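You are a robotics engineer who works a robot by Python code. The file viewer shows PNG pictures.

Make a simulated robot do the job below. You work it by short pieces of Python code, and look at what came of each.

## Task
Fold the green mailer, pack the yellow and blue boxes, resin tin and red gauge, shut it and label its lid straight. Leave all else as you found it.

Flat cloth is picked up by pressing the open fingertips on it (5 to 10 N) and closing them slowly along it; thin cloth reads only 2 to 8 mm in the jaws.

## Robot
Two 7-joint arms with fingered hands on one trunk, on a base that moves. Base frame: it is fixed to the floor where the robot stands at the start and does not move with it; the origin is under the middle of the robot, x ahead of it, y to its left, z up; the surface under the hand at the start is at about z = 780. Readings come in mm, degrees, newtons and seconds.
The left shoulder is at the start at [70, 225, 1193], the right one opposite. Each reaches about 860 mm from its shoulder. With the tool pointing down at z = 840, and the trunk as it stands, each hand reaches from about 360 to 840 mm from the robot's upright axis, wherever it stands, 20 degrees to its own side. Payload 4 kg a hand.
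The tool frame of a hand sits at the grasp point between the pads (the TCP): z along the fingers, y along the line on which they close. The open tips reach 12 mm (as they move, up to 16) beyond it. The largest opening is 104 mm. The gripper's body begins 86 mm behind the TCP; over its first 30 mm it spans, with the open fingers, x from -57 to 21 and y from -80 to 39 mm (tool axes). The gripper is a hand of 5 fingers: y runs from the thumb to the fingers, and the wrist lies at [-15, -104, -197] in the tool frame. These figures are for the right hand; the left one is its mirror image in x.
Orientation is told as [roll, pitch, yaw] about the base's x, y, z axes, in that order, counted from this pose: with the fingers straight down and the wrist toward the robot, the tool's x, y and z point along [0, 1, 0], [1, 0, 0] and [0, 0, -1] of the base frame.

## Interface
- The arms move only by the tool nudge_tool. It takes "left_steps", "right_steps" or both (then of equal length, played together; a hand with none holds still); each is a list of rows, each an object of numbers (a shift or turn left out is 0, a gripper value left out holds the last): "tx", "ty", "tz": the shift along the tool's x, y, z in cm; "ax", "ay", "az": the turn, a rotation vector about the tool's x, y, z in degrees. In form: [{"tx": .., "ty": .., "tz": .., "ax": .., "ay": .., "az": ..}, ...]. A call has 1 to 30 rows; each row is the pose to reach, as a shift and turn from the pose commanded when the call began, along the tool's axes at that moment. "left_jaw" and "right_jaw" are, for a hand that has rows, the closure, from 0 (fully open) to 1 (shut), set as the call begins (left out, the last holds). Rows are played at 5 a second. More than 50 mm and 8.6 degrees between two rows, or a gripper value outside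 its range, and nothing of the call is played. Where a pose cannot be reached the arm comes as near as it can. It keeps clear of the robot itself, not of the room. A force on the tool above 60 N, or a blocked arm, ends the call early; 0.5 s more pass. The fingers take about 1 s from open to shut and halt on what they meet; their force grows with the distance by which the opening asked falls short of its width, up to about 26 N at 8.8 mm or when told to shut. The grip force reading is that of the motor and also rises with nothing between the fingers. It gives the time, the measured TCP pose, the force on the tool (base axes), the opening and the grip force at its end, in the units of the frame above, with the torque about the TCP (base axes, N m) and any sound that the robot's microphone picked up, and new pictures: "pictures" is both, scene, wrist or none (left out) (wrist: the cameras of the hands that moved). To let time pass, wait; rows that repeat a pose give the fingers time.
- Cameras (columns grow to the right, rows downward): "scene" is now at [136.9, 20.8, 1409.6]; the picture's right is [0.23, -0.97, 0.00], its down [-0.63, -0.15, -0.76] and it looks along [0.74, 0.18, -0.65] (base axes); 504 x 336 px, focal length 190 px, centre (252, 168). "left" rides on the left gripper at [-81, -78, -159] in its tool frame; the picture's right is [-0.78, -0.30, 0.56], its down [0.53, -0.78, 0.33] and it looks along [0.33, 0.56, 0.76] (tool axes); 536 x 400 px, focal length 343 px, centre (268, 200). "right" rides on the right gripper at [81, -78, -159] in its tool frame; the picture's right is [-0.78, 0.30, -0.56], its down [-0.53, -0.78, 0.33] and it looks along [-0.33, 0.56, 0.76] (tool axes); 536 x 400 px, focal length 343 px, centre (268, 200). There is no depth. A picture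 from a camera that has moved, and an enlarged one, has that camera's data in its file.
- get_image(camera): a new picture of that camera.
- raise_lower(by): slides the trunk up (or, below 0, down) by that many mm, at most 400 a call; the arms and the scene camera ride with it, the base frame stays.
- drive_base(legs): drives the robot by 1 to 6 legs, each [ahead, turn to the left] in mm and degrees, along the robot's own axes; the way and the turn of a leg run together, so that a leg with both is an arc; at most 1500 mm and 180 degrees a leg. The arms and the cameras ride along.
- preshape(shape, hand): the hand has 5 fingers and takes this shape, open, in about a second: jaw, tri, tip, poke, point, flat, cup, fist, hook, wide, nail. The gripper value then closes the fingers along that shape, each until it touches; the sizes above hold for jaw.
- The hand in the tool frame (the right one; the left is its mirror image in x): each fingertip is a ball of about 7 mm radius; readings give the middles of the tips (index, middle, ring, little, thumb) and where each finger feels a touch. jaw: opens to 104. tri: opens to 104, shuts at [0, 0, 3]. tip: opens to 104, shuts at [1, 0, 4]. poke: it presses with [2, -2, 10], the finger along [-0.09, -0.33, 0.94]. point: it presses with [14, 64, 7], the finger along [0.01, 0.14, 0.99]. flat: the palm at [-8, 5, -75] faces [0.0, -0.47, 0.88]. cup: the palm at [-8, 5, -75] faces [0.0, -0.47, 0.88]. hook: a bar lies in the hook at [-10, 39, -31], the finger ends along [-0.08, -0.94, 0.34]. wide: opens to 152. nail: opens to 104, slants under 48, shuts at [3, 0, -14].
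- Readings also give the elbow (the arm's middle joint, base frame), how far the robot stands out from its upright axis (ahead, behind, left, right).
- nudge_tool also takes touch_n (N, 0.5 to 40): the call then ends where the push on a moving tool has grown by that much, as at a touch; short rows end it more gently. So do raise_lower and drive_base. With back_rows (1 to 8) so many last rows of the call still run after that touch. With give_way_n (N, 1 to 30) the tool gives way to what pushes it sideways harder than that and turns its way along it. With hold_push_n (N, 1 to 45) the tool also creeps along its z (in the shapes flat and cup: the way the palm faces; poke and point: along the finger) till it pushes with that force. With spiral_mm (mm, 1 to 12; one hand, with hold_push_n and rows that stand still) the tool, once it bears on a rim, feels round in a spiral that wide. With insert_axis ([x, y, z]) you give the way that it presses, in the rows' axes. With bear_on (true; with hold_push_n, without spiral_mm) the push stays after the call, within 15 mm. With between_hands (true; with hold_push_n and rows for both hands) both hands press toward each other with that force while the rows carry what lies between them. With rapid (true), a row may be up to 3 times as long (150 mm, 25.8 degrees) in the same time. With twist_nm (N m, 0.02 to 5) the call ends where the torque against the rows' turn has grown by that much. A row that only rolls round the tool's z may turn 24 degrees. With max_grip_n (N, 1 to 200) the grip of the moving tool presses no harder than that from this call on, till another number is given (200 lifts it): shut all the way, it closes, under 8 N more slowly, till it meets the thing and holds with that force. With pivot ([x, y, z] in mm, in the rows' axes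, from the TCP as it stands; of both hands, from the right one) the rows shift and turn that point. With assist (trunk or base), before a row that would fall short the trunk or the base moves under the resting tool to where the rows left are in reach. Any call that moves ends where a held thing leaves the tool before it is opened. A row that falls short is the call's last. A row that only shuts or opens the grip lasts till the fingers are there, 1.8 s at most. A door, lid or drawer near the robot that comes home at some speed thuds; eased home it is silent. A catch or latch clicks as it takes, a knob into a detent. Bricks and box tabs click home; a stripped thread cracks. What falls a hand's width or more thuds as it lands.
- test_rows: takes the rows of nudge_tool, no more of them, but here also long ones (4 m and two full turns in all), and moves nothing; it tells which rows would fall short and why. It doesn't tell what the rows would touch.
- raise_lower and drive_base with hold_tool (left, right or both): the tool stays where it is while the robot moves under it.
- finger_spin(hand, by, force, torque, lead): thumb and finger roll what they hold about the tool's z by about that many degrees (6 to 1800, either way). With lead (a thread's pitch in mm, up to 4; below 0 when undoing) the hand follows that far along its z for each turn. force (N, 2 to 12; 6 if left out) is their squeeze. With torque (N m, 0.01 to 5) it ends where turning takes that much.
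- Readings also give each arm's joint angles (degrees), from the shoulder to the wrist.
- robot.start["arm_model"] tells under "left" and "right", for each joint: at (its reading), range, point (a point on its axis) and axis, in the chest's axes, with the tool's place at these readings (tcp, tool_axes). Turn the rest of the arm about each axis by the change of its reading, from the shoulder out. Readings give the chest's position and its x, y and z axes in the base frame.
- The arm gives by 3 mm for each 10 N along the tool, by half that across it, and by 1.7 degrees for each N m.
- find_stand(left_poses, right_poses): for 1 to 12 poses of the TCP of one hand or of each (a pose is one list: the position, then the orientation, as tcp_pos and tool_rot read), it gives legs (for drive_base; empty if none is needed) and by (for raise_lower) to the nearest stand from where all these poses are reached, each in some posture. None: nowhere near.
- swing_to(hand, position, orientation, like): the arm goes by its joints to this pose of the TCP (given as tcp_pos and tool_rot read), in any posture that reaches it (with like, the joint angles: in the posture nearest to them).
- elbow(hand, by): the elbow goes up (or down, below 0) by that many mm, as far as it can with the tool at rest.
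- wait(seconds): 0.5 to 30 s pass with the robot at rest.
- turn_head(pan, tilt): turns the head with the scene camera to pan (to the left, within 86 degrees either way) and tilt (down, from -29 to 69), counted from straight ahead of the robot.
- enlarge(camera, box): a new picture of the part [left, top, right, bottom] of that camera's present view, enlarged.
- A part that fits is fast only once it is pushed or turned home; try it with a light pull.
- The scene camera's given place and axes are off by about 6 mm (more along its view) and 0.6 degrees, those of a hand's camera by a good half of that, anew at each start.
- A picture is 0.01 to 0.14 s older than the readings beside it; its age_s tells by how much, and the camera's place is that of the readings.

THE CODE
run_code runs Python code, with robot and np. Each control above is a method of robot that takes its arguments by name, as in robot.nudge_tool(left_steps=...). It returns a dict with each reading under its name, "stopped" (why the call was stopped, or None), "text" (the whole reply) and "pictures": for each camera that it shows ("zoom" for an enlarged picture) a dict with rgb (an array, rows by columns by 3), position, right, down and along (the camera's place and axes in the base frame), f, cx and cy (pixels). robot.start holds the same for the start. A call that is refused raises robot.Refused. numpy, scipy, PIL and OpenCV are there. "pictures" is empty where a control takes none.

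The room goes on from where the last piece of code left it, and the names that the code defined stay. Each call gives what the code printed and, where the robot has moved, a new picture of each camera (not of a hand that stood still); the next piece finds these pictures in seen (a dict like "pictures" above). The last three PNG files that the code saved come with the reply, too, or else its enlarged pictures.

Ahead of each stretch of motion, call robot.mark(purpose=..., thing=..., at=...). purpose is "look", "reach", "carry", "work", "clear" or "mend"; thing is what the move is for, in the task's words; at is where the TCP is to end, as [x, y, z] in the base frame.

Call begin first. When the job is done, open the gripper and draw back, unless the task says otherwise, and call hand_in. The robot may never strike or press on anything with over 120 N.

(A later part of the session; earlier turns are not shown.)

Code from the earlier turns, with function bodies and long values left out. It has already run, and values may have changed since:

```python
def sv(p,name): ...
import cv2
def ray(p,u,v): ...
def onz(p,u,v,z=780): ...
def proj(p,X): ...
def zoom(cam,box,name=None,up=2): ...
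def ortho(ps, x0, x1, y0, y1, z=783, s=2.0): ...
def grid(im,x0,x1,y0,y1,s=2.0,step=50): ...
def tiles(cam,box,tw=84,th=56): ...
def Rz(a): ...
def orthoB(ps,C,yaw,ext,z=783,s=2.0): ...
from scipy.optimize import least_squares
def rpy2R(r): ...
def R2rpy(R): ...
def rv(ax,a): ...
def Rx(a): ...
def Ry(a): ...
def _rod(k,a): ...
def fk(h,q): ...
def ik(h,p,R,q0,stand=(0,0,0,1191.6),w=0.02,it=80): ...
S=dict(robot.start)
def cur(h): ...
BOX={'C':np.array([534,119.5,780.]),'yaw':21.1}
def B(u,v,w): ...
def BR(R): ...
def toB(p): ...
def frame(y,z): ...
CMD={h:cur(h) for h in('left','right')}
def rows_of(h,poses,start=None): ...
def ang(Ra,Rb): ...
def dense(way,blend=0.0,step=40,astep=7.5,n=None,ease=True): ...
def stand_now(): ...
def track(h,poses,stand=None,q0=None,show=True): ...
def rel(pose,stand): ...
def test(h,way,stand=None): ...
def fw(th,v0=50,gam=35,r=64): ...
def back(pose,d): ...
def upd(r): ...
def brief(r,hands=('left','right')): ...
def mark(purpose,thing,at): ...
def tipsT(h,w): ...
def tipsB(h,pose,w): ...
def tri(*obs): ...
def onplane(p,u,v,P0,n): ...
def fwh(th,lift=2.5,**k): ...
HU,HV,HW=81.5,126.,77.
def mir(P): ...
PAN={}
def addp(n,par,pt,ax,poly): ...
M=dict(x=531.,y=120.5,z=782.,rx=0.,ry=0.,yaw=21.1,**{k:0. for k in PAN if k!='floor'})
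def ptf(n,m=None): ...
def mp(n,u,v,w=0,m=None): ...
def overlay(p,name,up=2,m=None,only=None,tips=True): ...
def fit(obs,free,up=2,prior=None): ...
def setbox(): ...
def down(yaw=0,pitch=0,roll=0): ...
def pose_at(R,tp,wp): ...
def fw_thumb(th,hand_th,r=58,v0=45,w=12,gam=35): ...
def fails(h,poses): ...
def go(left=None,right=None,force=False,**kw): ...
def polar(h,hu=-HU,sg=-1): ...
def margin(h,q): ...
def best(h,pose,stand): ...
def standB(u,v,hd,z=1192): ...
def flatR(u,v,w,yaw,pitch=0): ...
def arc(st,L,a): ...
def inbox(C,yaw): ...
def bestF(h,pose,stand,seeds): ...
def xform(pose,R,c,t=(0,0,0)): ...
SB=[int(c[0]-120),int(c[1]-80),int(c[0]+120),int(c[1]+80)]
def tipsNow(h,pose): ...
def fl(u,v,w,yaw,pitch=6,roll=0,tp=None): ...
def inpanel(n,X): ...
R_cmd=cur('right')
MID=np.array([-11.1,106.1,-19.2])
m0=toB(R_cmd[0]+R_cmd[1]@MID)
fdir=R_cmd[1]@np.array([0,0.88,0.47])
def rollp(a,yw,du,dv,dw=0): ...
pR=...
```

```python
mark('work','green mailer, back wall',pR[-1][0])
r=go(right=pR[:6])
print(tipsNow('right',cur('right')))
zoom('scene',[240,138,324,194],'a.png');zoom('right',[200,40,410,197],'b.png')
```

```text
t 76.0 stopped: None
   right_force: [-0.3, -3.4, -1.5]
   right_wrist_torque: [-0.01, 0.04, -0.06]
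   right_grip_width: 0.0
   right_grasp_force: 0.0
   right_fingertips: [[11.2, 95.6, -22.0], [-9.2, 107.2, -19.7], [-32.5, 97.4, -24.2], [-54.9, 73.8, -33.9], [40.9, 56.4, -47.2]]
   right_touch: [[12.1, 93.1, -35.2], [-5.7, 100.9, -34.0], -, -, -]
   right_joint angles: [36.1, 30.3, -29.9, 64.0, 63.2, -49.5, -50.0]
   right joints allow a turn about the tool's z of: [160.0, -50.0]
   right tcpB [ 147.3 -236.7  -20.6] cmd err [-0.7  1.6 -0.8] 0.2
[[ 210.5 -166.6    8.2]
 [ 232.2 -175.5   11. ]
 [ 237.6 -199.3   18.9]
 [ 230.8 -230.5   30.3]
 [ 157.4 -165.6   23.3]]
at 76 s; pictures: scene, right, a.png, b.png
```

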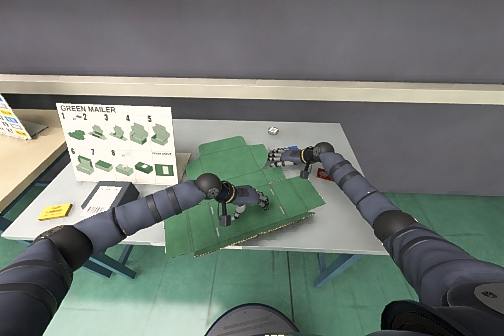

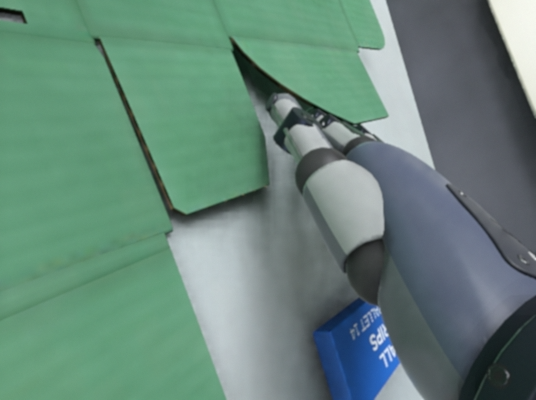

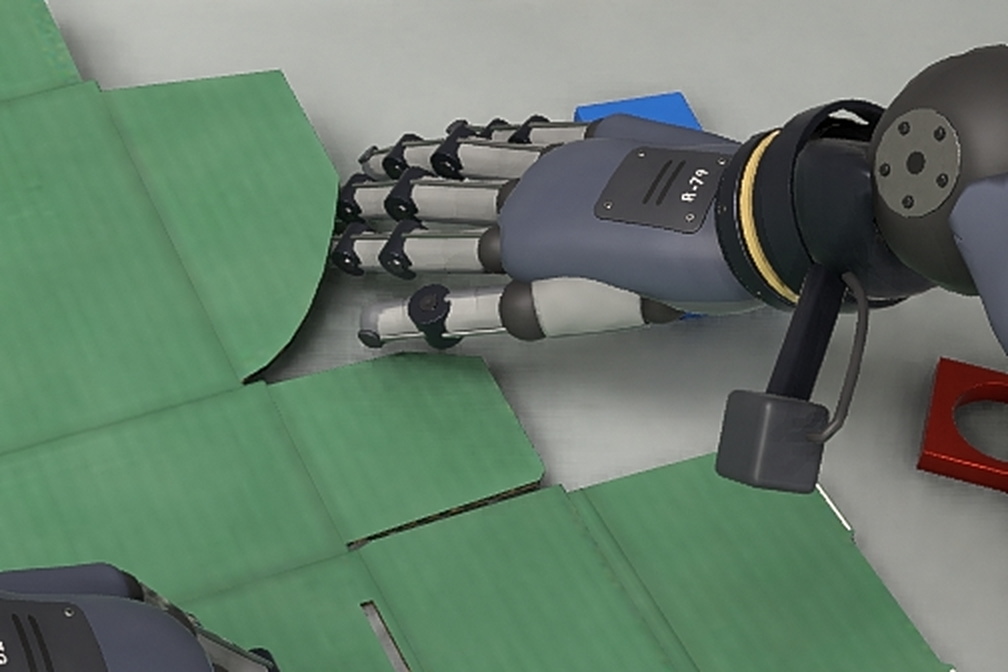

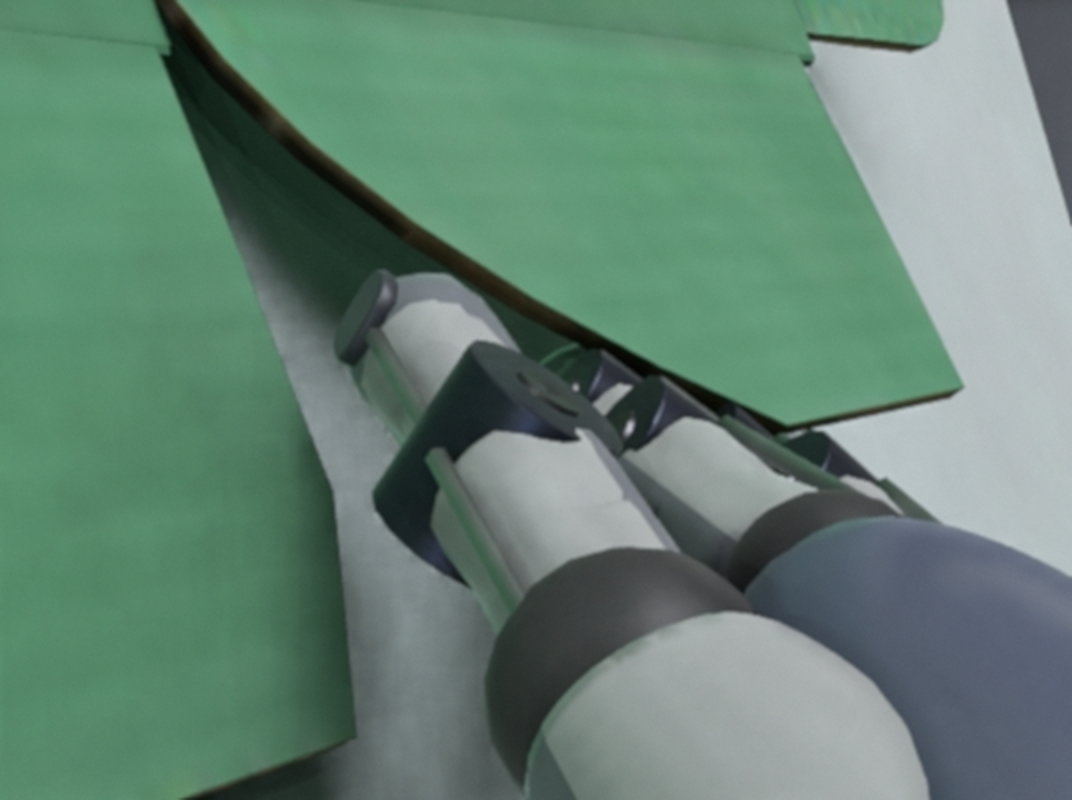

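```python
ps=zoom('scene',SB);pz=zoom('scene',[240,138,324,194]);pr=robot.get_image(camera='right')['pictures']['right']
def autofit(pics,free,prior=None,panels=None,iters=3,band=6,verbose=True):
    """refine M on the green / not green outline in the pictures"""
    from scipy import ndimage as ni
    FE={}
    for n,P in PAN.items():
        if panels and n not in panels: continue
        poly=P['poly'];pts=[]
        for i in range(len(poly)):
            a,b=poly[i],poly[(i+1)%len(poly)];L=np.linalg.norm(b-a)
            if L<12: continue
            for s in np.linspace(0.12,0.88,max(2,int(L/10))): pts.append((a+(b-a)*s,(b-a)/L))
        FE[n]=pts
    for it in range(iters):
        C=[]
        for p in pics:
            im=p['rgb'].astype(float);g=(im[...,1]-(im[...,0]+im[...,2])/2)/(im.sum(-1)/3+8);g=ni.gaussian_filter(g,0.7)
            lum=im.mean(-1);H,W=g.shape
            for n,pts in FE.items():
                R,t=ptf(n);cen=R@PAN[n]['poly'].mean(0)+t
                for a,e in pts:
                    X=R@a+t;z=(X-np.array(p['position']))@np.array(p['along'])
                    if z<40: continue
                    q=proj(p,X);tq=proj(p,X+R@e)-q
                    if np.linalg.norm(tq)<1e-3: continue
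                    nq=np.array([tq[1],-tq[0]])/np.linalg.norm(tq)
                    if nq@(proj(p,cen)-q)>0: nq=-nq
                    bw=(band if it==0 else band/2)*p['f']/z+2;ss=np.arange(-bw,bw+.01,0.5);Q=q+ss[:,None]*nq-0.5
                    if Q.min()<1 or Q[:,0].max()>W-2 or Q[:,1].max()>H-2: continue
                    v=ni.map_coordinates(g,[Q[:,1],Q[:,0]],order=1);l=ni.map_coordinates(lum,[Q[:,1],Q[:,0]],order=1)
                    if v[0]<0.2 or v[-1]>0.1 or l[-1]<0.85*l[0]: continue
                    k=np.where(v<(v[0]+v[-1])/2)[0][0]
                    if (v[:max(k-3,1)]<0.17).any(): continue
                    C.append((p,n,a,q+ss[k]*nq,nq,z/p['f']))
        x0=[M[k] for k in free]
        def res(x):
            m=dict(M);m.update(zip(free,x));T={n:ptf(n,m) for n in FE}
            return np.array([(proj(p,T[n][0]@a+T[n][1])-q)@nq*s for p,n,a,q,nq,s in C]+[(a-b)*(prior or {}).get(k,0.05) for k,a,b in zip(free,x,x0)])
        s=least_squares(res,x0,loss='soft_l1',f_scale=1.0);M.update(zip(free,[float(x) for x in s.x]))
    if verbose: print({k:round(M[k],1) for k in free},'n',len(C),'med res',np.median(np.abs(res(s.x)[:len(C)])).round(2))
M.update(K=4,lid=4,dR=12)
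autofit([ps,pz,pr],['x','y','yaw','K','lid','dR','eKR'],band=9);setbox()
overlay(ps,'a.png');overlay(pr,'b.png')
P,R=cur('right')
for t in S['right_fingertips']: print(inpanel('dR',P+R@np.array(t)),toB(P+R@np.array(t)))
```

```text
{'x': 527.6, 'y': 146.5, 'yaw': 35.1, 'K': 5.6, 'lid': -0.1, 'dR': 7.5, 'eKR': 1.9} n 194 med res 0.52
[ 207.6 -169.3  -12.6] [ 207.6 -170.4    8.2]
[ 229.2 -178.7  -13.1] [ 229.  -179.9   11. ]
[ 234.8 -203.4   -8.8] [ 233.8 -203.8   18.9]
[ 228.3 -235.8   -0.9] [ 226.1 -234.9   30.3]
[ 156.2 -169.5    7.7] [ 154.4 -168.    23.3]
at 76 s; pictures: a.png, b.png
```

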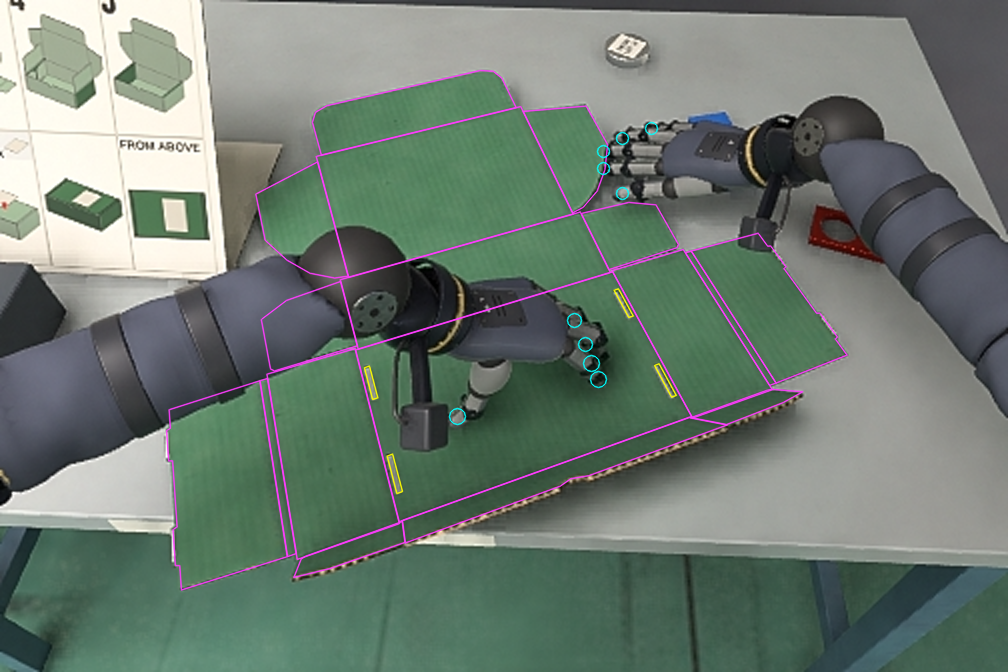

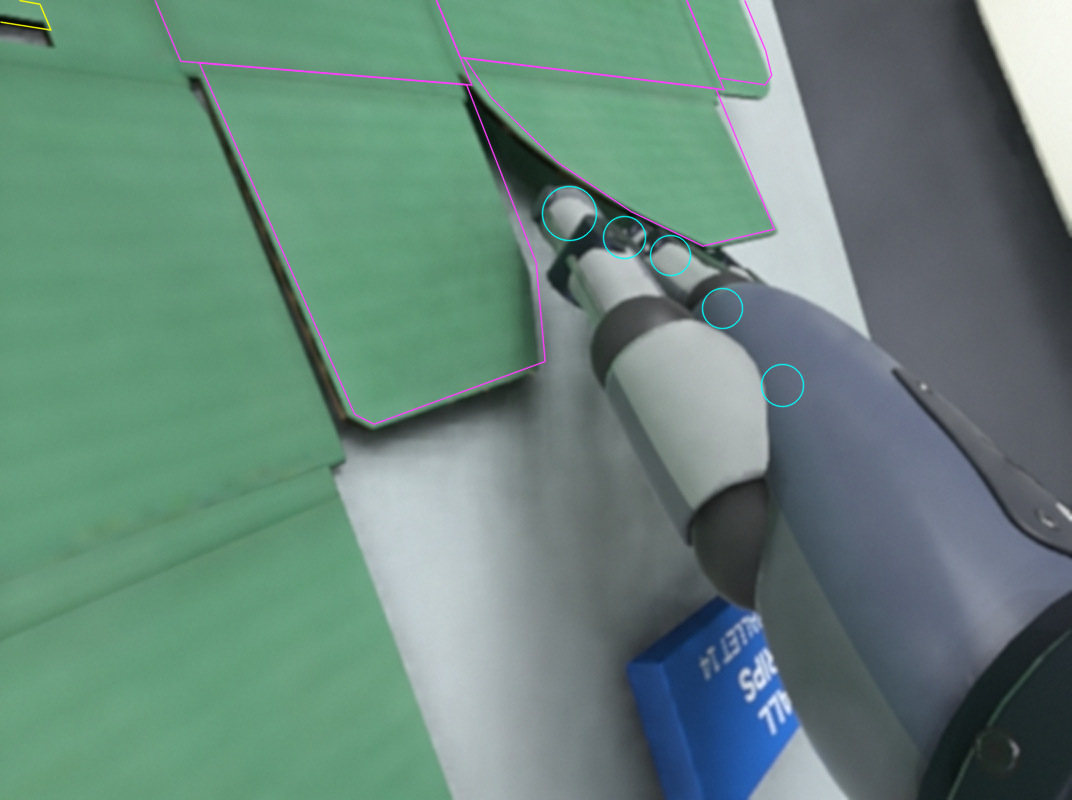

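```python
FD=np.array([0,0.88,0.47]);IDX=np.array([11.8,96.2,-23.6])
def flo(yaw,pitch,roll): return down(yaw,pitch)@rv(FD,roll)
def kw_(th,r,v,yaw,pitch,roll,n=-10):
    t=np.radians(th);c=np.array([HU,v,1.4])+r*np.array([np.cos(t),0,np.sin(t)])+n*np.array([-np.sin(t),0,np.cos(t)])
    return pose_at(flo(yaw,pitch,roll),IDX,B(*c))
CAP={'index':((11.8,96.2,-23.6),(8,20,-66),8.5),'middle':((-11,106.4,-19.2),(-11,22,-66),8.5),'ring':((-32.5,97.4,-24.2),(-29,19,-69),8.5),'thumb':((41,56.5,-46.5),(25,-5,-85),9.5)}
from matplotlib.path import Path as MPath
OUT=[MPath(PAN[n]['poly'][:,:2]) for n in('K','lid','dR','eKR','tuck')]
def probe(pose):
    res={}
    for k,(a,b,rad) in CAP.items():
        pts=np.array([toB(pose[0]+pose[1]@(np.array(a)+(np.array(b)-np.array(a))*s)) for s in np.linspace(0,1,40)])
        du=pts[:,0]-HU;dw=pts[:,2]-1.4;r=np.hypot(du,dw);th=np.degrees(np.arctan2(dw,du));da=np.degrees(np.arcsin((rad+1.4)/r))
        ins=np.any([o.contains_points(np.c_[r+HU,pts[:,1]]) for o in OUT],axis=0)
        if not ins.any(): res[k]=None;continue
        if k=='thumb': res[k]=round((th-da)[ins].min())
        else:
            i=np.argmax(np.where(ins,th+da,-99));res[k]=(round((th+da)[i]),round(r[i]),round(pts[i,1]),int(ins.sum()*2.2))
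    return res
print(probe(cur('right')))
keys=[(9,123,-165,34,6,-6),(11,118,-156,37,6,0),(14,112,-146,41,6,3),(18,108,-138,46,7,3),(24,106,-132,51,9,2),(31,106,-129,56,11,0),(38,106,-128,60,12,0),(46,106,-128,64,12,-3),(54,106,-128,67,12,-6),(62,106,-128,70,11,-9),(70,106,-128,72,10,-12),(78,106,-128,74,9,-15),(84,106,-128,75,8,-17),(88,106,-128,75,8,-18)]
pK=[kw_(*k) for k in keys]
for k,p in zip(keys,pK): print(k[0],probe(p))
CMD['right']=cur('right')
print(fails('right',pK))
```

```text
Traceback (most recent call last):
  File "code60", line 8, in <module>
    from matplotlib.path import Path as MPath
ModuleNotFoundError: No module named 'matplotlib'
at 76 s; pictures: none, as the robot has not moved
```

```python
OUT=[PAN[n]['poly'][:,:2].astype(np.float32) for n in('K','lid','dR','eKR','tuck')]
def probe(pose):
    res={}
    for k,(a,b,rad) in CAP.items():
        pts=np.array([toB(pose[0]+pose[1]@(np.array(a)+(np.array(b)-np.array(a))*s)) for s in np.linspace(0,1,40)])
        du=pts[:,0]-HU;dw=pts[:,2]-1.4;r=np.hypot(du,dw);th=np.degrees(np.arctan2(dw,du));da=np.degrees(np.arcsin((rad+1.4)/r))
        ins=np.array([max(cv2.pointPolygonTest(o,(float(x+HU),float(y)),True) for o in OUT)>-3 for x,y in zip(r,pts[:,1])])
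        if not ins.any(): res[k]=None;continue
        if k=='thumb': res[k]=int((th-da)[ins].min())
        else:
            i=np.argmax(np.where(ins,th+da,-99));res[k]=(int((th+da)[i]),int(r[i]),int(pts[i,1]),int(ins.sum()*2.2))
    return res
print(probe(cur('right')))
keys=[(9,123,-165,34,6,-6),(11,118,-156,37,6,0),(14,112,-146,41,6,3),(18,108,-138,46,7,3),(24,106,-132,51,9,2),(31,106,-129,56,11,0),(38,106,-128,60,12,0),(46,106,-128,64,12,-3),(54,106,-128,67,12,-6),(62,106,-128,70,11,-9),(70,106,-128,72,10,-12),(78,106,-128,74,9,-15),(84,106,-128,75,8,-17),(88,106,-128,75,8,-18)]
pK=[kw_(*k) for k in keys]
for k,p in zip(keys,pK): print(k[0],probe(p))
CMD['right']=cur('right')
print(fails('right',pK))
```

```text
{'index': (9, 121, -172, 8), 'middle': (8, 144, -184, 6), 'ring': None, 'thumb': 9}
9 {'index': (11, 117, -169, 11), 'middle': (9, 138, -182, 11), 'ring': None, 'thumb': 12}
11 {'index': (14, 109, -163, 15), 'middle': (11, 129, -176, 15), 'ring': None, 'thumb': 16}
14 {'index': (20, 100, -158, 22), 'middle': (15, 118, -171, 24), 'ring': (11, 138, -181, 6), 'thumb': 22}
18 {'index': (25, 96, -155, 26), 'middle': (21, 113, -167, 30), 'ring': (16, 131, -177, 15), 'thumb': 28}
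24 {'index': (33, 95, -154, 30), 'middle': (28, 110, -167, 37), 'ring': (23, 128, -175, 24), 'thumb': 36}
31 {'index': (40, 97, -154, 33), 'middle': (35, 112, -167, 41), 'ring': (30, 129, -175, 30), 'thumb': None}
38 {'index': (48, 100, -158, 37), 'middle': (41, 115, -168, 44), 'ring': (36, 130, -177, 35), 'thumb': None}
46 {'index': (55, 104, -161, 39), 'middle': (48, 118, -170, 46), 'ring': (43, 133, -178, 39), 'thumb': None}
54 {'index': (63, 108, -164, 41), 'middle': (55, 121, -171, 48), 'ring': (50, 135, -180, 44), 'thumb': None}
62 {'index': (71, 112, -168, 46), 'middle': (63, 125, -175, 52), 'ring': (57, 139, -182, 48), 'thumb': None}
70 {'index': (78, 116, -170, 48), 'middle': (70, 128, -176, 55), 'ring': (63, 141, -182, 50), 'thumb': 81}
78 {'index': (84, 120, -172, 50), 'middle': (76, 131, -177, 57), 'ring': (70, 144, -184, 55), 'thumb': 88}
84 {'index': (89, 123, -174, 52), 'middle': (81, 133, -178, 59), 'ring': (75, 145, -185, 57), 'thumb': 93}
88 {'index': (93, 124, -174, 52), 'middle': (84, 134, -178, 59), 'ring': (78, 145, -184, 57), 'thumb': 97}
None
at 76 s; pictures: scene
```

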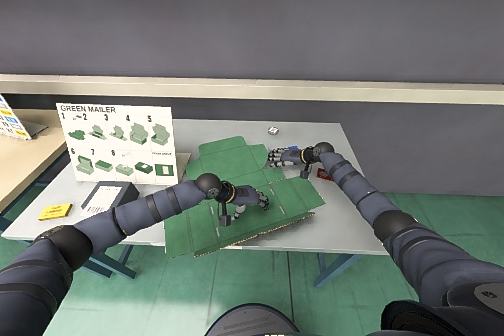

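```python
mark('work','green mailer, back wall',pK[-1][0])
r=go(right=pK[:7])
print(S['left_force'],S['left_wrist_torque'],tipsNow('right',cur('right')))
ps=zoom('scene',SB,'a.png');pr=robot.get_image(camera='right')['pictures']['right']
```

```text
t 78.8 stopped: None
   right_force: [-0.2, 0.1, 0.4]
   right_wrist_torque: [0.0, -0.01, -0.02]
   right_grip_width: 95.9
   right_grasp_force: 0.0
   right_fingertips: [[12.1, 94.8, -23.9], [-10.9, 105.4, -19.3], [-32.5, 97.4, -24.2], [-55.3, 72.5, -33.1], [40.9, 56.4, -47.2]]
   right_joint angles: [49.8, 24.2, -26.6, 39.9, 84.2, -74.2, -83.1]
   right joints allow a turn about the tool's z of: [190.0, -10.0]
   right tcpB [ 141.2 -212.    16.1] cmd err [ 4.4 -0.9  0.4] 0.3
[-2.8, 4.2, 25.0] [-0.48, -0.52, 0.41] [[ 174.3 -129.7   59. ]
 [ 199.9 -131.4   56.8]
 [ 214.2 -149.8   60. ]
 [ 220.9 -183.9   63.7]
 [ 128.1 -152.1   73.7]]
at 79 s; pictures: scene, right, a.png
```

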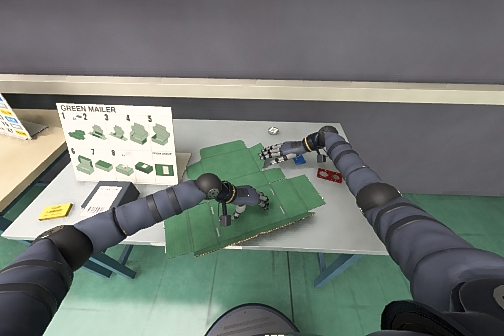

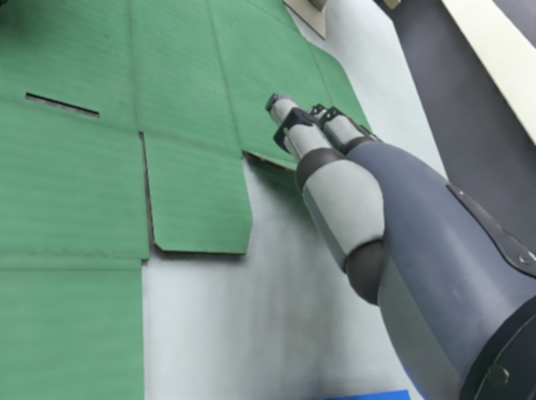

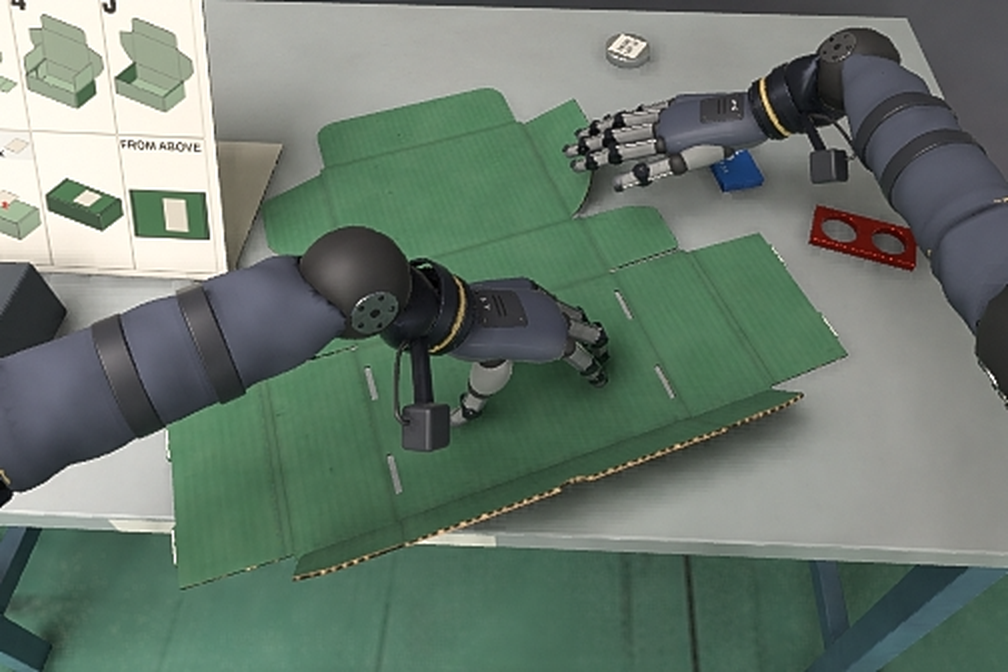

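```python
pz=zoom('scene',[240,138,324,194]);pl=robot.get_image(camera='left')['pictures']['left']
M.update(K=1,lid=1,dR=35)
autofit([ps,pz,pr,pl],['x','y','yaw','K','lid','dR','eKR','F'],band=9);setbox()
overlay(pz,'a.png');overlay(pl,'b.png')
st=stand_now();print(toB([st[0],st[1],0]),st[2]-BOX['yaw'])
```

```text
{'x': 527.5, 'y': 146.6, 'yaw': 35.1, 'K': 0.2, 'lid': 0.2, 'dR': 40.1, 'eKR': 2.8, 'F': 57.0} n 261 med res 0.54
[-459.   144.  -780.6] -10.60184321615261
at 79 s; pictures: a.png, b.png
```

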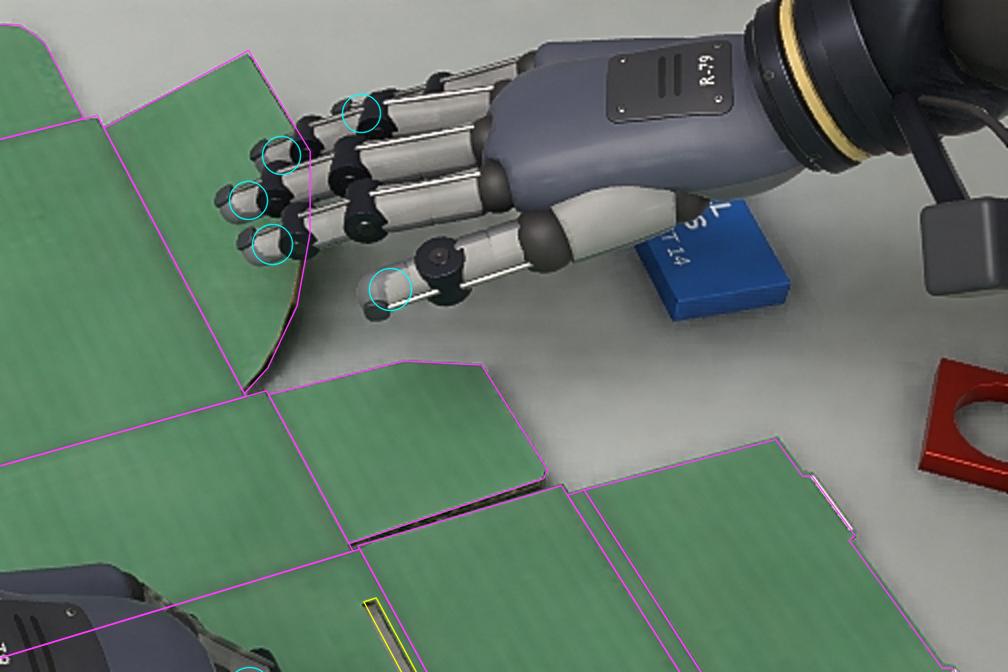

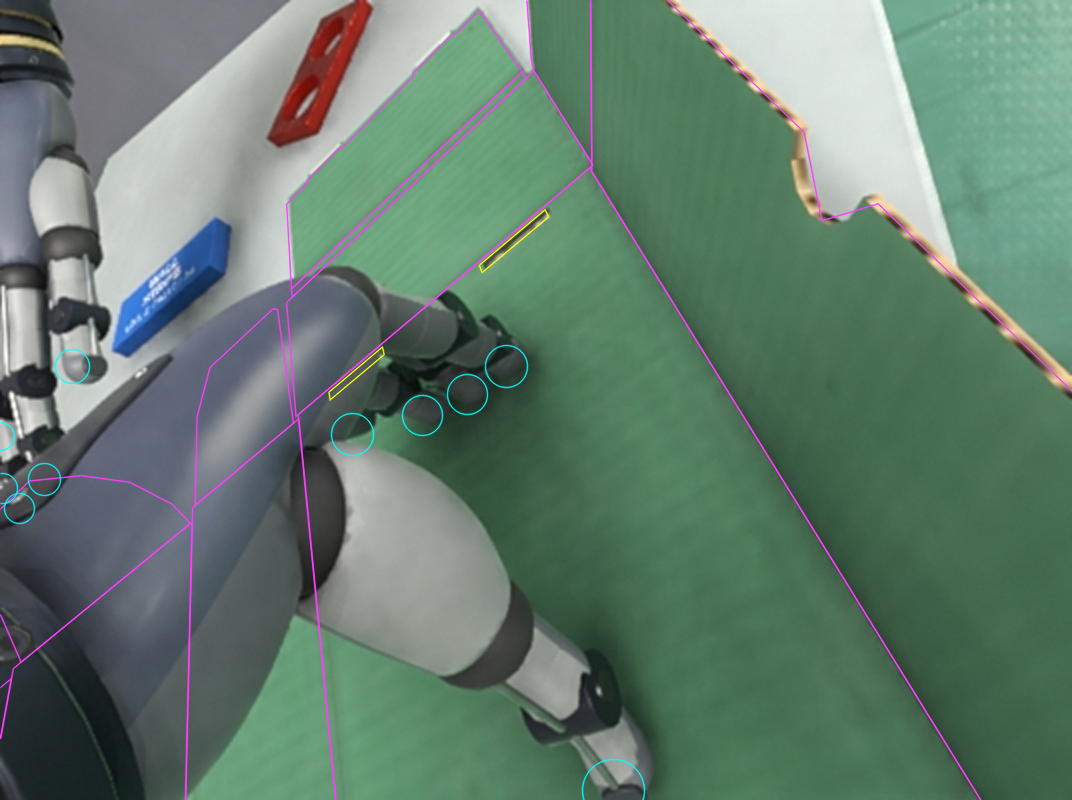

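```python
CMD['right']=cur('right')
def flap_pose(th,phi,gam,rr=146.5,rf=42,sg=-1):
    """pinch on a dust flap; gam: slant of the tool toward +u in the box frame (not turned with the wall)"""
    t=np.radians(th);f=np.radians(phi);g=np.radians(gam-th)
    d=np.array([np.cos(t),0,np.sin(t)]);n=np.array([-np.sin(t),0,np.cos(t)]);vv=np.array([0,sg*1.,0])
    e=vv*np.cos(f)+n*np.sin(f);nn=-vv*np.sin(f)+n*np.cos(f)
    c=np.array([HU,sg*115.5,1.4])+rr*d+rf*e
    return B(*c),BR(frame(nn,-e*np.cos(g)+d*np.sin(g)))
g0=flap_pose(0,47,30);g0=(g0[0],flap_pose(0,55,30)[1]);pre=back(g0,62)
pR=dense([CMD['right'],(pre[0]+[0,0,0],pre[1])])
print(len(pR),toB(pre[0]));
for p in pR[:4]: print(tipsNow('right',p)[[0,2,3,4]].ravel())
print(tipsB('right',g0,44))
arcK=[flap_pose(t,f,g) for t,f,g in ((1,55,30),(2,63,31),(5,70,32),(10,76,34),(17,80,36),(25,82,39),(34,83,42),(43,84,45),(52,84,48),(61,84,51),(70,84,54),(79,84,57),(88,84,60),(95,84,62),(99,84,63))]
print(fails('right',pR+[g0]+arcK))
```

```text
7 [ 197.  -174.9   76.1]
[ 174.9 -126.9   67.2  215.2 -146.    69.7  222.6 -180.    73.   128.7 -150.7   79.3]
[ 175.6 -121.6   83.   216.4 -138.9   88.6  225.2 -172.6   91.2  129.7 -148.1   89.7]
[ 175.7 -117.    98.   216.7 -132.5  106.7  226.9 -165.9  108.7  130.9 -145.9   99.2]
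[ 175.6 -113.   112.   216.3 -127.   123.9  228.  -159.9  125.6  132.3 -144.   107.7]
[[ 224.3 -117.2   44.2]
 [ 239.5 -121.6   50.4]
 [ 252.2 -128.4   60.2]
 [ 257.7 -140.2   77. ]
 [ 229.  -166.9   14.1]]
right hand would fall short: row 6, 7, 8, 9, 10, 11 (row 6: the arm is stretched; short by 15.0 mm and 7.0 degrees; another posture of the arm reaches the last pose; with assist the robot looks for a place from which the rows are in reach)
at 79 s; pictures: scene
```

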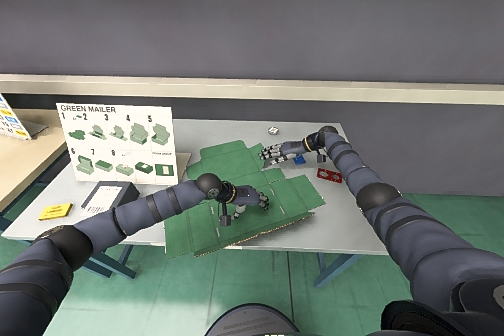

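```python
for gam,phi,rr in((40,60,140),(45,60,138),(45,65,138),(50,62,136)):
    g0=(flap_pose(0,49,gam,rr=rr,rf=39)[0],flap_pose(0,phi,gam)[1]);pre=back(g0,58)
    q,e,ea,pts=ik('right',*g0,S['right_joint angles'],stand_now())
    arcK=[flap_pose(t,f,np.interp(t,[0,99],[gam,66]),rr=rr,rf=39) for t,f in ((1,57),(2,64),(5,70),(10,76),(17,80),(25,82),(34,83),(43,84),(52,84),(61,84),(70,84),(79,84),(88,84),(95,84),(99,84))]
    pR=dense([CMD['right'],pre])
    print(gam,phi,rr,np.round(q),round(e),toB(g0[0]+g0[1]@[81,-78,-159]),toB(g0[0]+g0[1]@[-15,-104,-197]),fails('right',pR+[g0]+arcK))
    print(np.array([inpanel('dR',B(*t)) for t in tipsB('right',g0,44)]).ravel())
```

```text
40 60 140 [  52.   13.  -12.   22.   98.  -71. -138.] 8 [  57.2 -243.5   52.2] [ 106.4 -311.4  117.9] right hand would fall short: row 8, 9 (row 8: the arm is stretched; short by 16.0 mm and 0.0 degrees; another posture of the arm reaches the last pose; with assist the robot looks for a place from which the rows are in reach)
[ 219.1 -137.9   30.6  232.9 -147.3   34.   243.4 -160.4   38.7  245.4 -180.3   45.9  222.9 -162.   -22.3]
45 60 138 [  58.   11.  -11.    7.  103.  -73. -151.] 1 [  49.8 -236.2   39.6] [  90.8 -306.1  108.7] right hand would fall short: row 10 (row 10: the arm is stretched; short by 6.0 mm and 3.0 degrees; another posture of the arm reaches the last pose; with assist the robot looks for a place from which the rows are in reach)
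[ 217.7 -137.7   30.6  230.5 -148.2   34.4  239.8 -162.2   39.4  239.9 -182.1   46.6  221.  -162.1  -22.3]
45 65 138 [  50.   13.  -14.   25.   99.  -68. -142.] 0 [  49.8 -235.1   47.9] [  90.8 -298.7  122.7] None
[ 217.6 -135.5   29.1  230.5 -145.7   33.8  239.7 -159.2   40.   239.9 -178.4   49.   221.  -164.5  -21.4]
50 62 136 [  46.   13.  -11.   29.  103.  -67. -146.] 0 [  43.6 -228.8   29.7] [  76.2 -297.8  104. ] None
[ 216.2 -136.7   30.   228.  -148.1   34.5  236.  -162.5   40.3  234.3 -182.1   48.2  219.1 -163.2  -21.9]
at 79 s; pictures: scene
```

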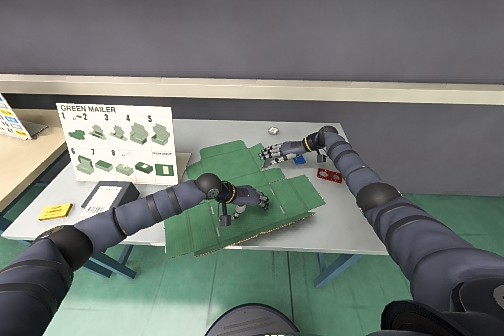

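```python
gam,phi,rr=45,65,138
g0=(flap_pose(0,50,gam,rr=rr,rf=39)[0],flap_pose(0,phi,gam)[1]);pre=back(g0,52)
mark('reach','green mailer, lid flap',g0[0])
r=go(right=dense([CMD['right'],pre]),quiet=True)
r=robot.preshape(shape='jaw',hand='right');upd(r)
print(toB(cur('right')[0])-toB(pre[0]));CMD['right']=cur('right')
r=go(right=dense([CMD['right'],g0],n=4),rj=0.55)
pz=zoom('scene',[230,128,335,198]);overlay(pz,'a.png')
```

```text
[-0.5  0.2 -0.4]
t 83.7 stopped: None
   right_force: [-1.0, -0.2, 0.1]
   right_wrist_torque: [-0.01, -0.02, 0.0]
   right_grip_width: 50.3
   right_grasp_force: 0.0
   right_fingertips: [[5.9, 29.9, 4.2], [-10.9, 32.1, 3.3], [-27.0, 32.2, 0.6], [-41.8, 32.4, -11.9], [-0.1, -35.8, 2.2]]
   right_joint angles: [49.7, 13.1, -12.5, 26.0, 97.9, -68.8, -141.7]
   right joints allow a turn about the tool's z of: [80.0, -20.0]
   right tcpB [ 219.4 -140.8   31. ] cmd err [-0.1 -0.3 -0.3] 0.2
at 84 s; pictures: scene, right, a.png
```

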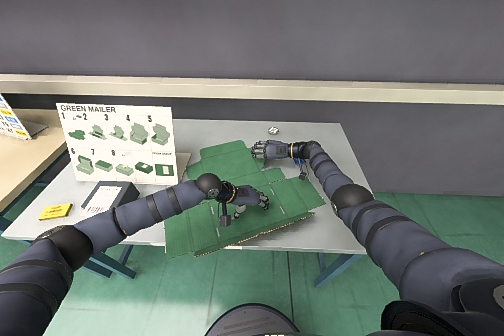

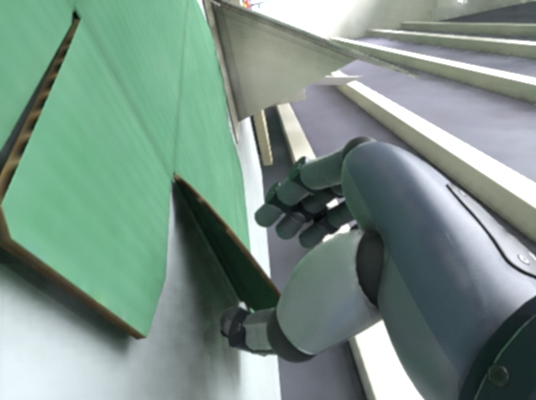

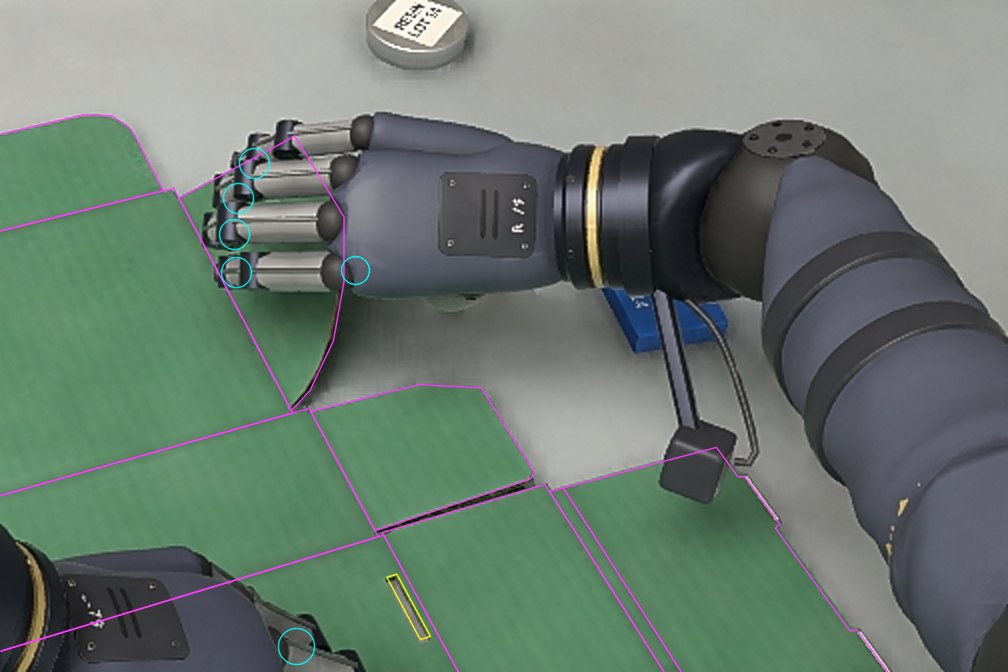

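```python
arcK=[flap_pose(t,f,np.interp(t,[0,99],[gam,66]),rr=rr,rf=39) for t,f in ((1,58),(2,66),(5,73),(10,79),(17,83),(25,85),(34,85),(43,85),(52,85),(61,85),(70,85),(79,85),(88,85),(95,85),(99,85))]
arcK[0]=(arcK[0][0],flap_pose(0,66,gam)[1]);arcK[1]=(arcK[1][0],flap_pose(1,69,gam)[1])
mark('work','green mailer, back wall',arcK[-1][0])
r=go(right=[g0],rj=1.0,max_grip_n=15)
r=go(right=arcK[:9])
print(S['left_force'],S['left_wrist_torque'])
ps=zoom('scene',SB,'a.png')
```

```text
t 86.4 stopped: None
   right_force: [1.8, 2.4, 4.4]
   right_mean force: [0.58, 0.31, 0.8]
   right_wrist_torque: [0.12, 0.07, -0.09]
   right_grip_width: 0.0
   right_grasp_force: 14.9
   right_fingertips: [[11.0, 1.7, 4.1], [-10.1, -0.4, 2.0], [-26.2, 0.0, 0.0], [-42.7, 2.2, -11.9], [2.2, -13.3, 2.6]]
   right_touch: [[11.1, -1.9, 5.3], [-8.8, -6.7, 2.8], -, -, [1.4, -7.5, 1.3]]
   right_joint angles: [49.8, 13.1, -12.4, 26.2, 98.1, -68.7, -141.5]
   right joints allow a turn about the tool's z of: [80.0, -20.0]
   right tcpB [ 221.7 -140.5   35.7] cmd err [2.2 0.1 4.4] 0.3
t 88.7 stopped: None
   right_force: [3.8, 0.8, -0.2]
   right_wrist_torque: [0.1, -0.09, -0.02]
   right_grip_width: 0.0
   right_grasp_force: 15.1
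   right_fingertips: [[7.3, -2.1, 3.0], [-10.6, -1.1, 1.2], [-26.2, 0.0, 0.0], [-42.7, 2.2, -11.9], [1.2, -14.0, 2.3]]
   right_touch: [[6.8, -6.9, 3.1], [-10.3, -5.7, 1.9], -, -, [1.2, -8.5, 3.2]]
   right_joint angles: [28.7, 30.7, -21.0, 91.7, 80.4, -56.2, -109.9]
   right joints allow a turn about the tool's z of: [90.0, -220.0]
   right tcpB [ 135.1 -119.5  135.4] cmd err [-0.7 -0.6  1.3] 0.2
[-1.1, 1.7, 23.5] [-0.56, -0.54, 0.26]
at 89 s; pictures: scene, right, a.png
```

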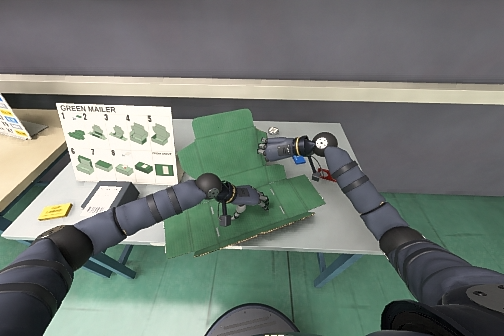

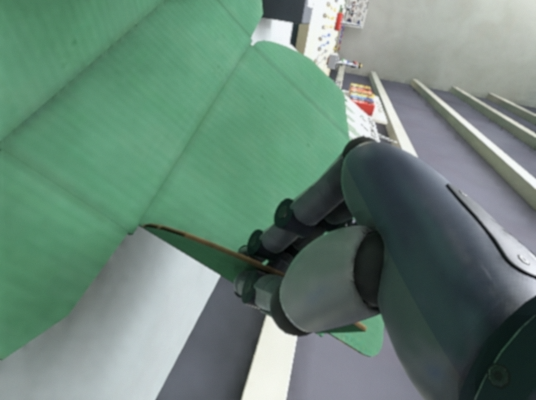

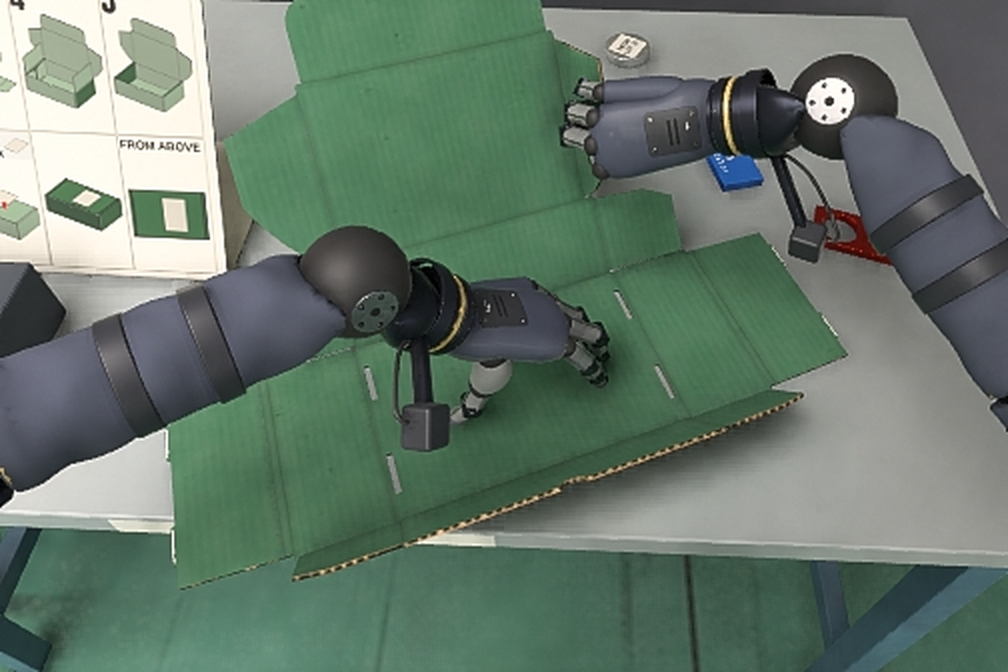

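```python
SB=[124,100,364,260]
ps=zoom('scene',SB);pr=robot.get_image(camera='right')['pictures']['right']
M.update(K=45,lid=10,dR=75)
overlay(ps,'a.png');overlay(pr,'b.png')
```

```text
at 89 s; pictures: a.png, b.png
```

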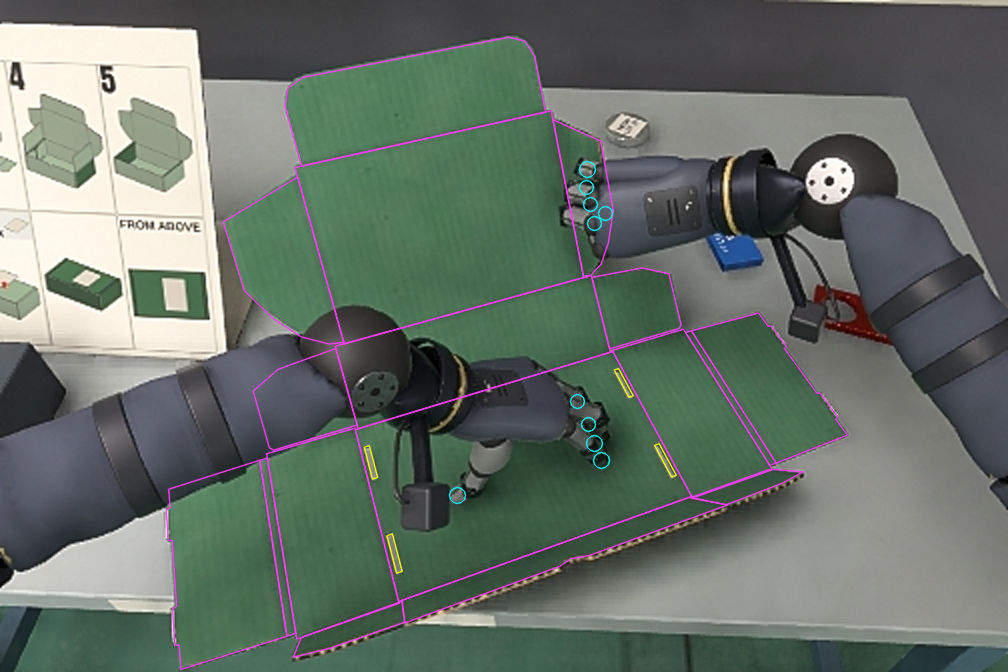

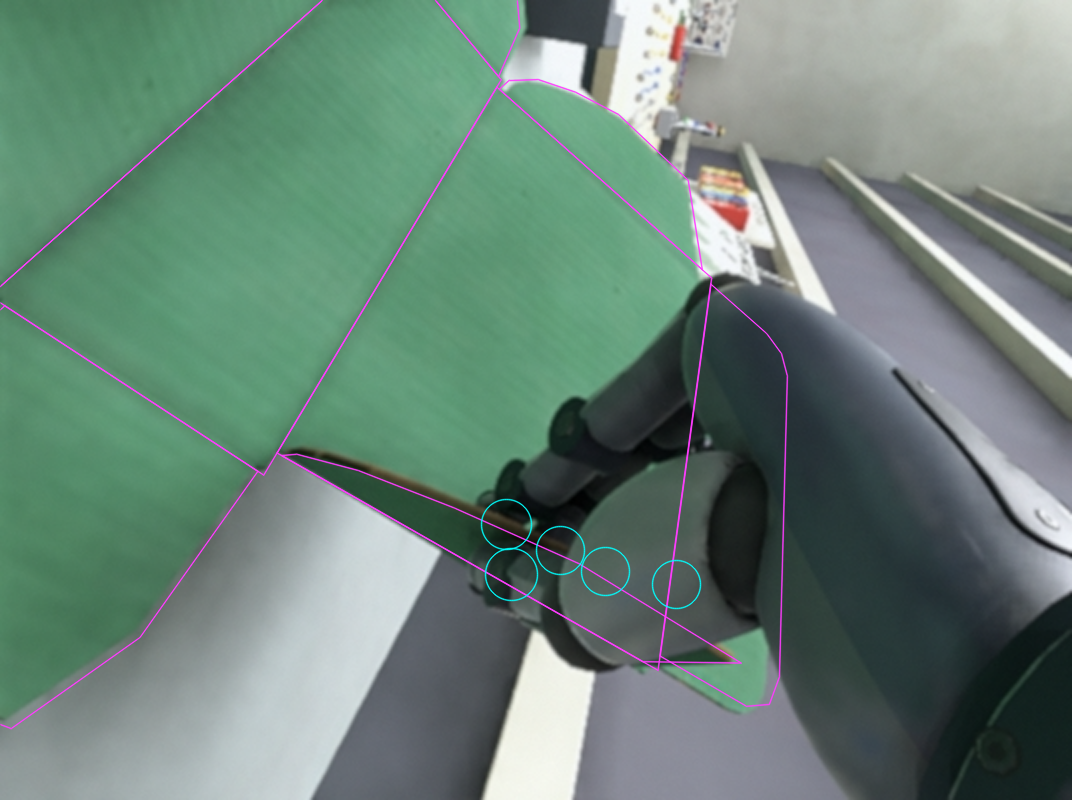

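```python
arc2=[flap_pose(t,85,np.interp(t,[0,103],[gam,68]),rr=rr,rf=39) for t in (58,67,76,85,93,99,103)]
r=go(right=arc2)
print(S['left_force'],S['left_wrist_torque'])
SB=[124,100,364,260]
ps=zoom('scene',SB);pl=robot.get_image(camera='left')['pictures']['left']
M.update(K=97,lid=9,dR=78)
autofit([ps,pl],['x','y','yaw','K','lid','F'],band=9)
overlay(ps,'a.png')
```

```text
t 90.4 stopped: None
   right_force: [1.9, 1.4, 1.7]
   right_wrist_torque: [0.12, -0.22, 0.08]
   right_grip_width: 0.0
   right_grasp_force: 15.1
   right_fingertips: [[8.0, -4.9, 0.8], [-11.2, -1.2, -0.1], [-28.5, -1.4, -0.2], [-42.7, 2.2, -11.9], [-0.5, -16.2, 2.9]]
   right_touch: [[7.6, -9.0, 2.0], [-10.5, -7.0, 1.2], [-28.3, -6.5, 0.9], -, [-0.8, -10.9, 2.7]]
   right_joint angles: [-0.8, 40.3, -9.5, 116.9, 84.6, -43.3, -122.2]
   right joints allow a turn about the tool's z of: [110.0, -200.0]
   right tcpB [  12.2 -119.1  129.2] cmd err [-0.4 -0.2  2.1] 0.5
[-0.7, 3.6, 24.1] [-0.6, -0.65, 0.25]
{'x': 528.6, 'y': 146.7, 'yaw': 34.9, 'K': 106.3, 'lid': -6.0, 'F': 56.4} n 154 med res 0.56
at 90 s; pictures: scene, right, a.png
```

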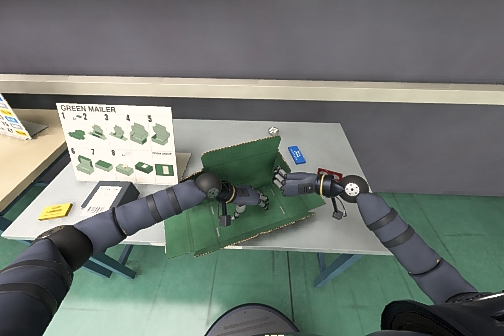

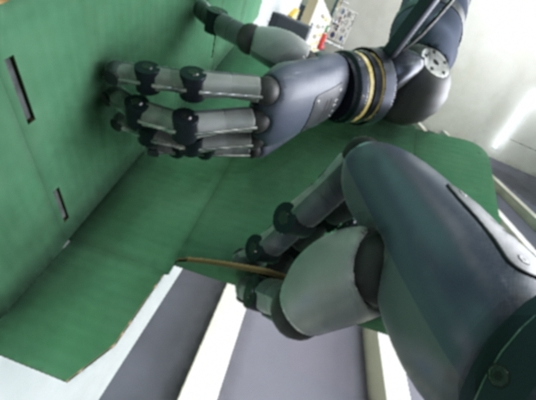

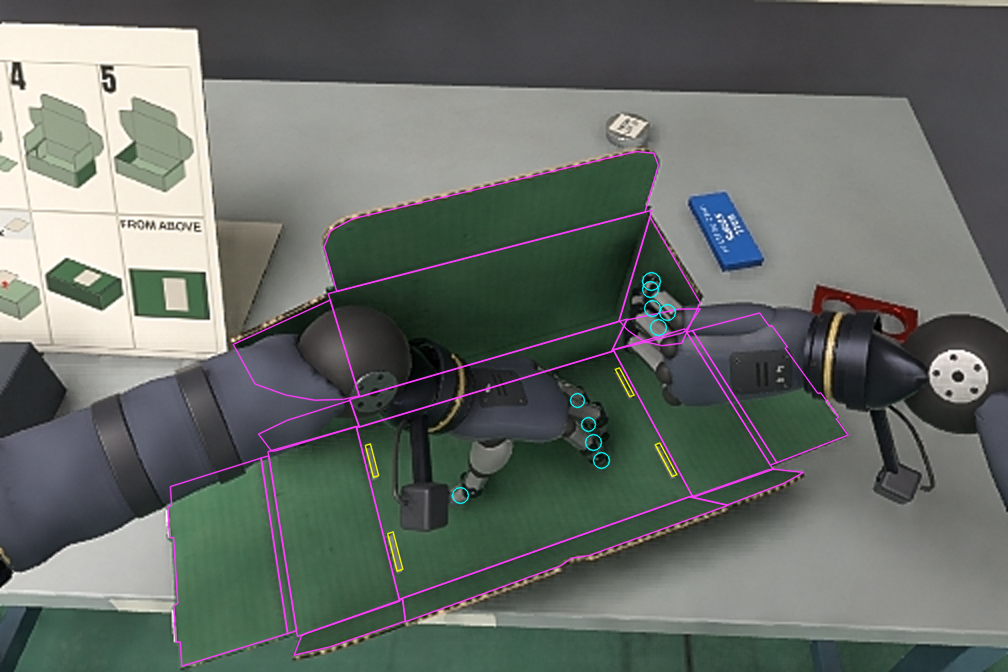

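```python
arc3=[flap_pose(t,f,np.interp(t,[0,103],[gam,68]),rr=rr,rf=39) for t,f in ((98,85),(88,84),(76,80),(65,74),(58,70))]
e0=arc3[-1]
RH=(B(0,-243,17),down(15,2.5,-15))
print(tipsB('right',RH,104),toB(RH[0]+RH[1]@[81,-78,-159]))
w1=back(e0,55);w2=(B(35,-225,125),down(40,5,-15))
pR=dense([e0,w1,w2,(RH[0]+[0,0,45],RH[1]),RH],blend=0.8)
print(len(pR),fails('right',arc3+pR))
for p in pR[:9]: print(tipsB('right',p,60)[[0,3,4]].ravel())
```

```text
[[  55.8 -222.8   15.1]
 [  60.  -239.    18.6]
 [  63.6 -254.    26.8]
 [  65.6 -264.4   45.2]
 [ -56.7 -258.7   12.5]] [-111.8 -149.3  146.1]
17 None
[  96.4  -99.8  147.8  108.  -105.9  198.3  120.2 -169.6  139.9]
[  73.7 -111.3  161.1   86.3 -118.   211.3   95.3 -181.8  152.5]
[  67.4 -119.3  162.4   82.6 -127.7  211.6   82.6 -191.2  151.8]
[  66.8 -126.5  159.3   85.  -137.2  207.1   73.9 -199.3  146.8]
[  66.3 -134.   155.9   87.  -147.4  202.    65.  -207.   142.2]
[  65.9 -142.   152.2   88.7 -158.1  196.4   56.2 -214.2  138. ]
[  65.4 -150.4  148.2   89.9 -169.5  190.2   47.4 -221.   134.1]
[  64.8 -159.2  143.9   90.5 -181.3  183.6   38.7 -227.4  130.6]
[  64.1 -168.3  139.2   90.4 -193.6  176.6   30.3 -233.4  127.4]
at 90 s; pictures: scene
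```

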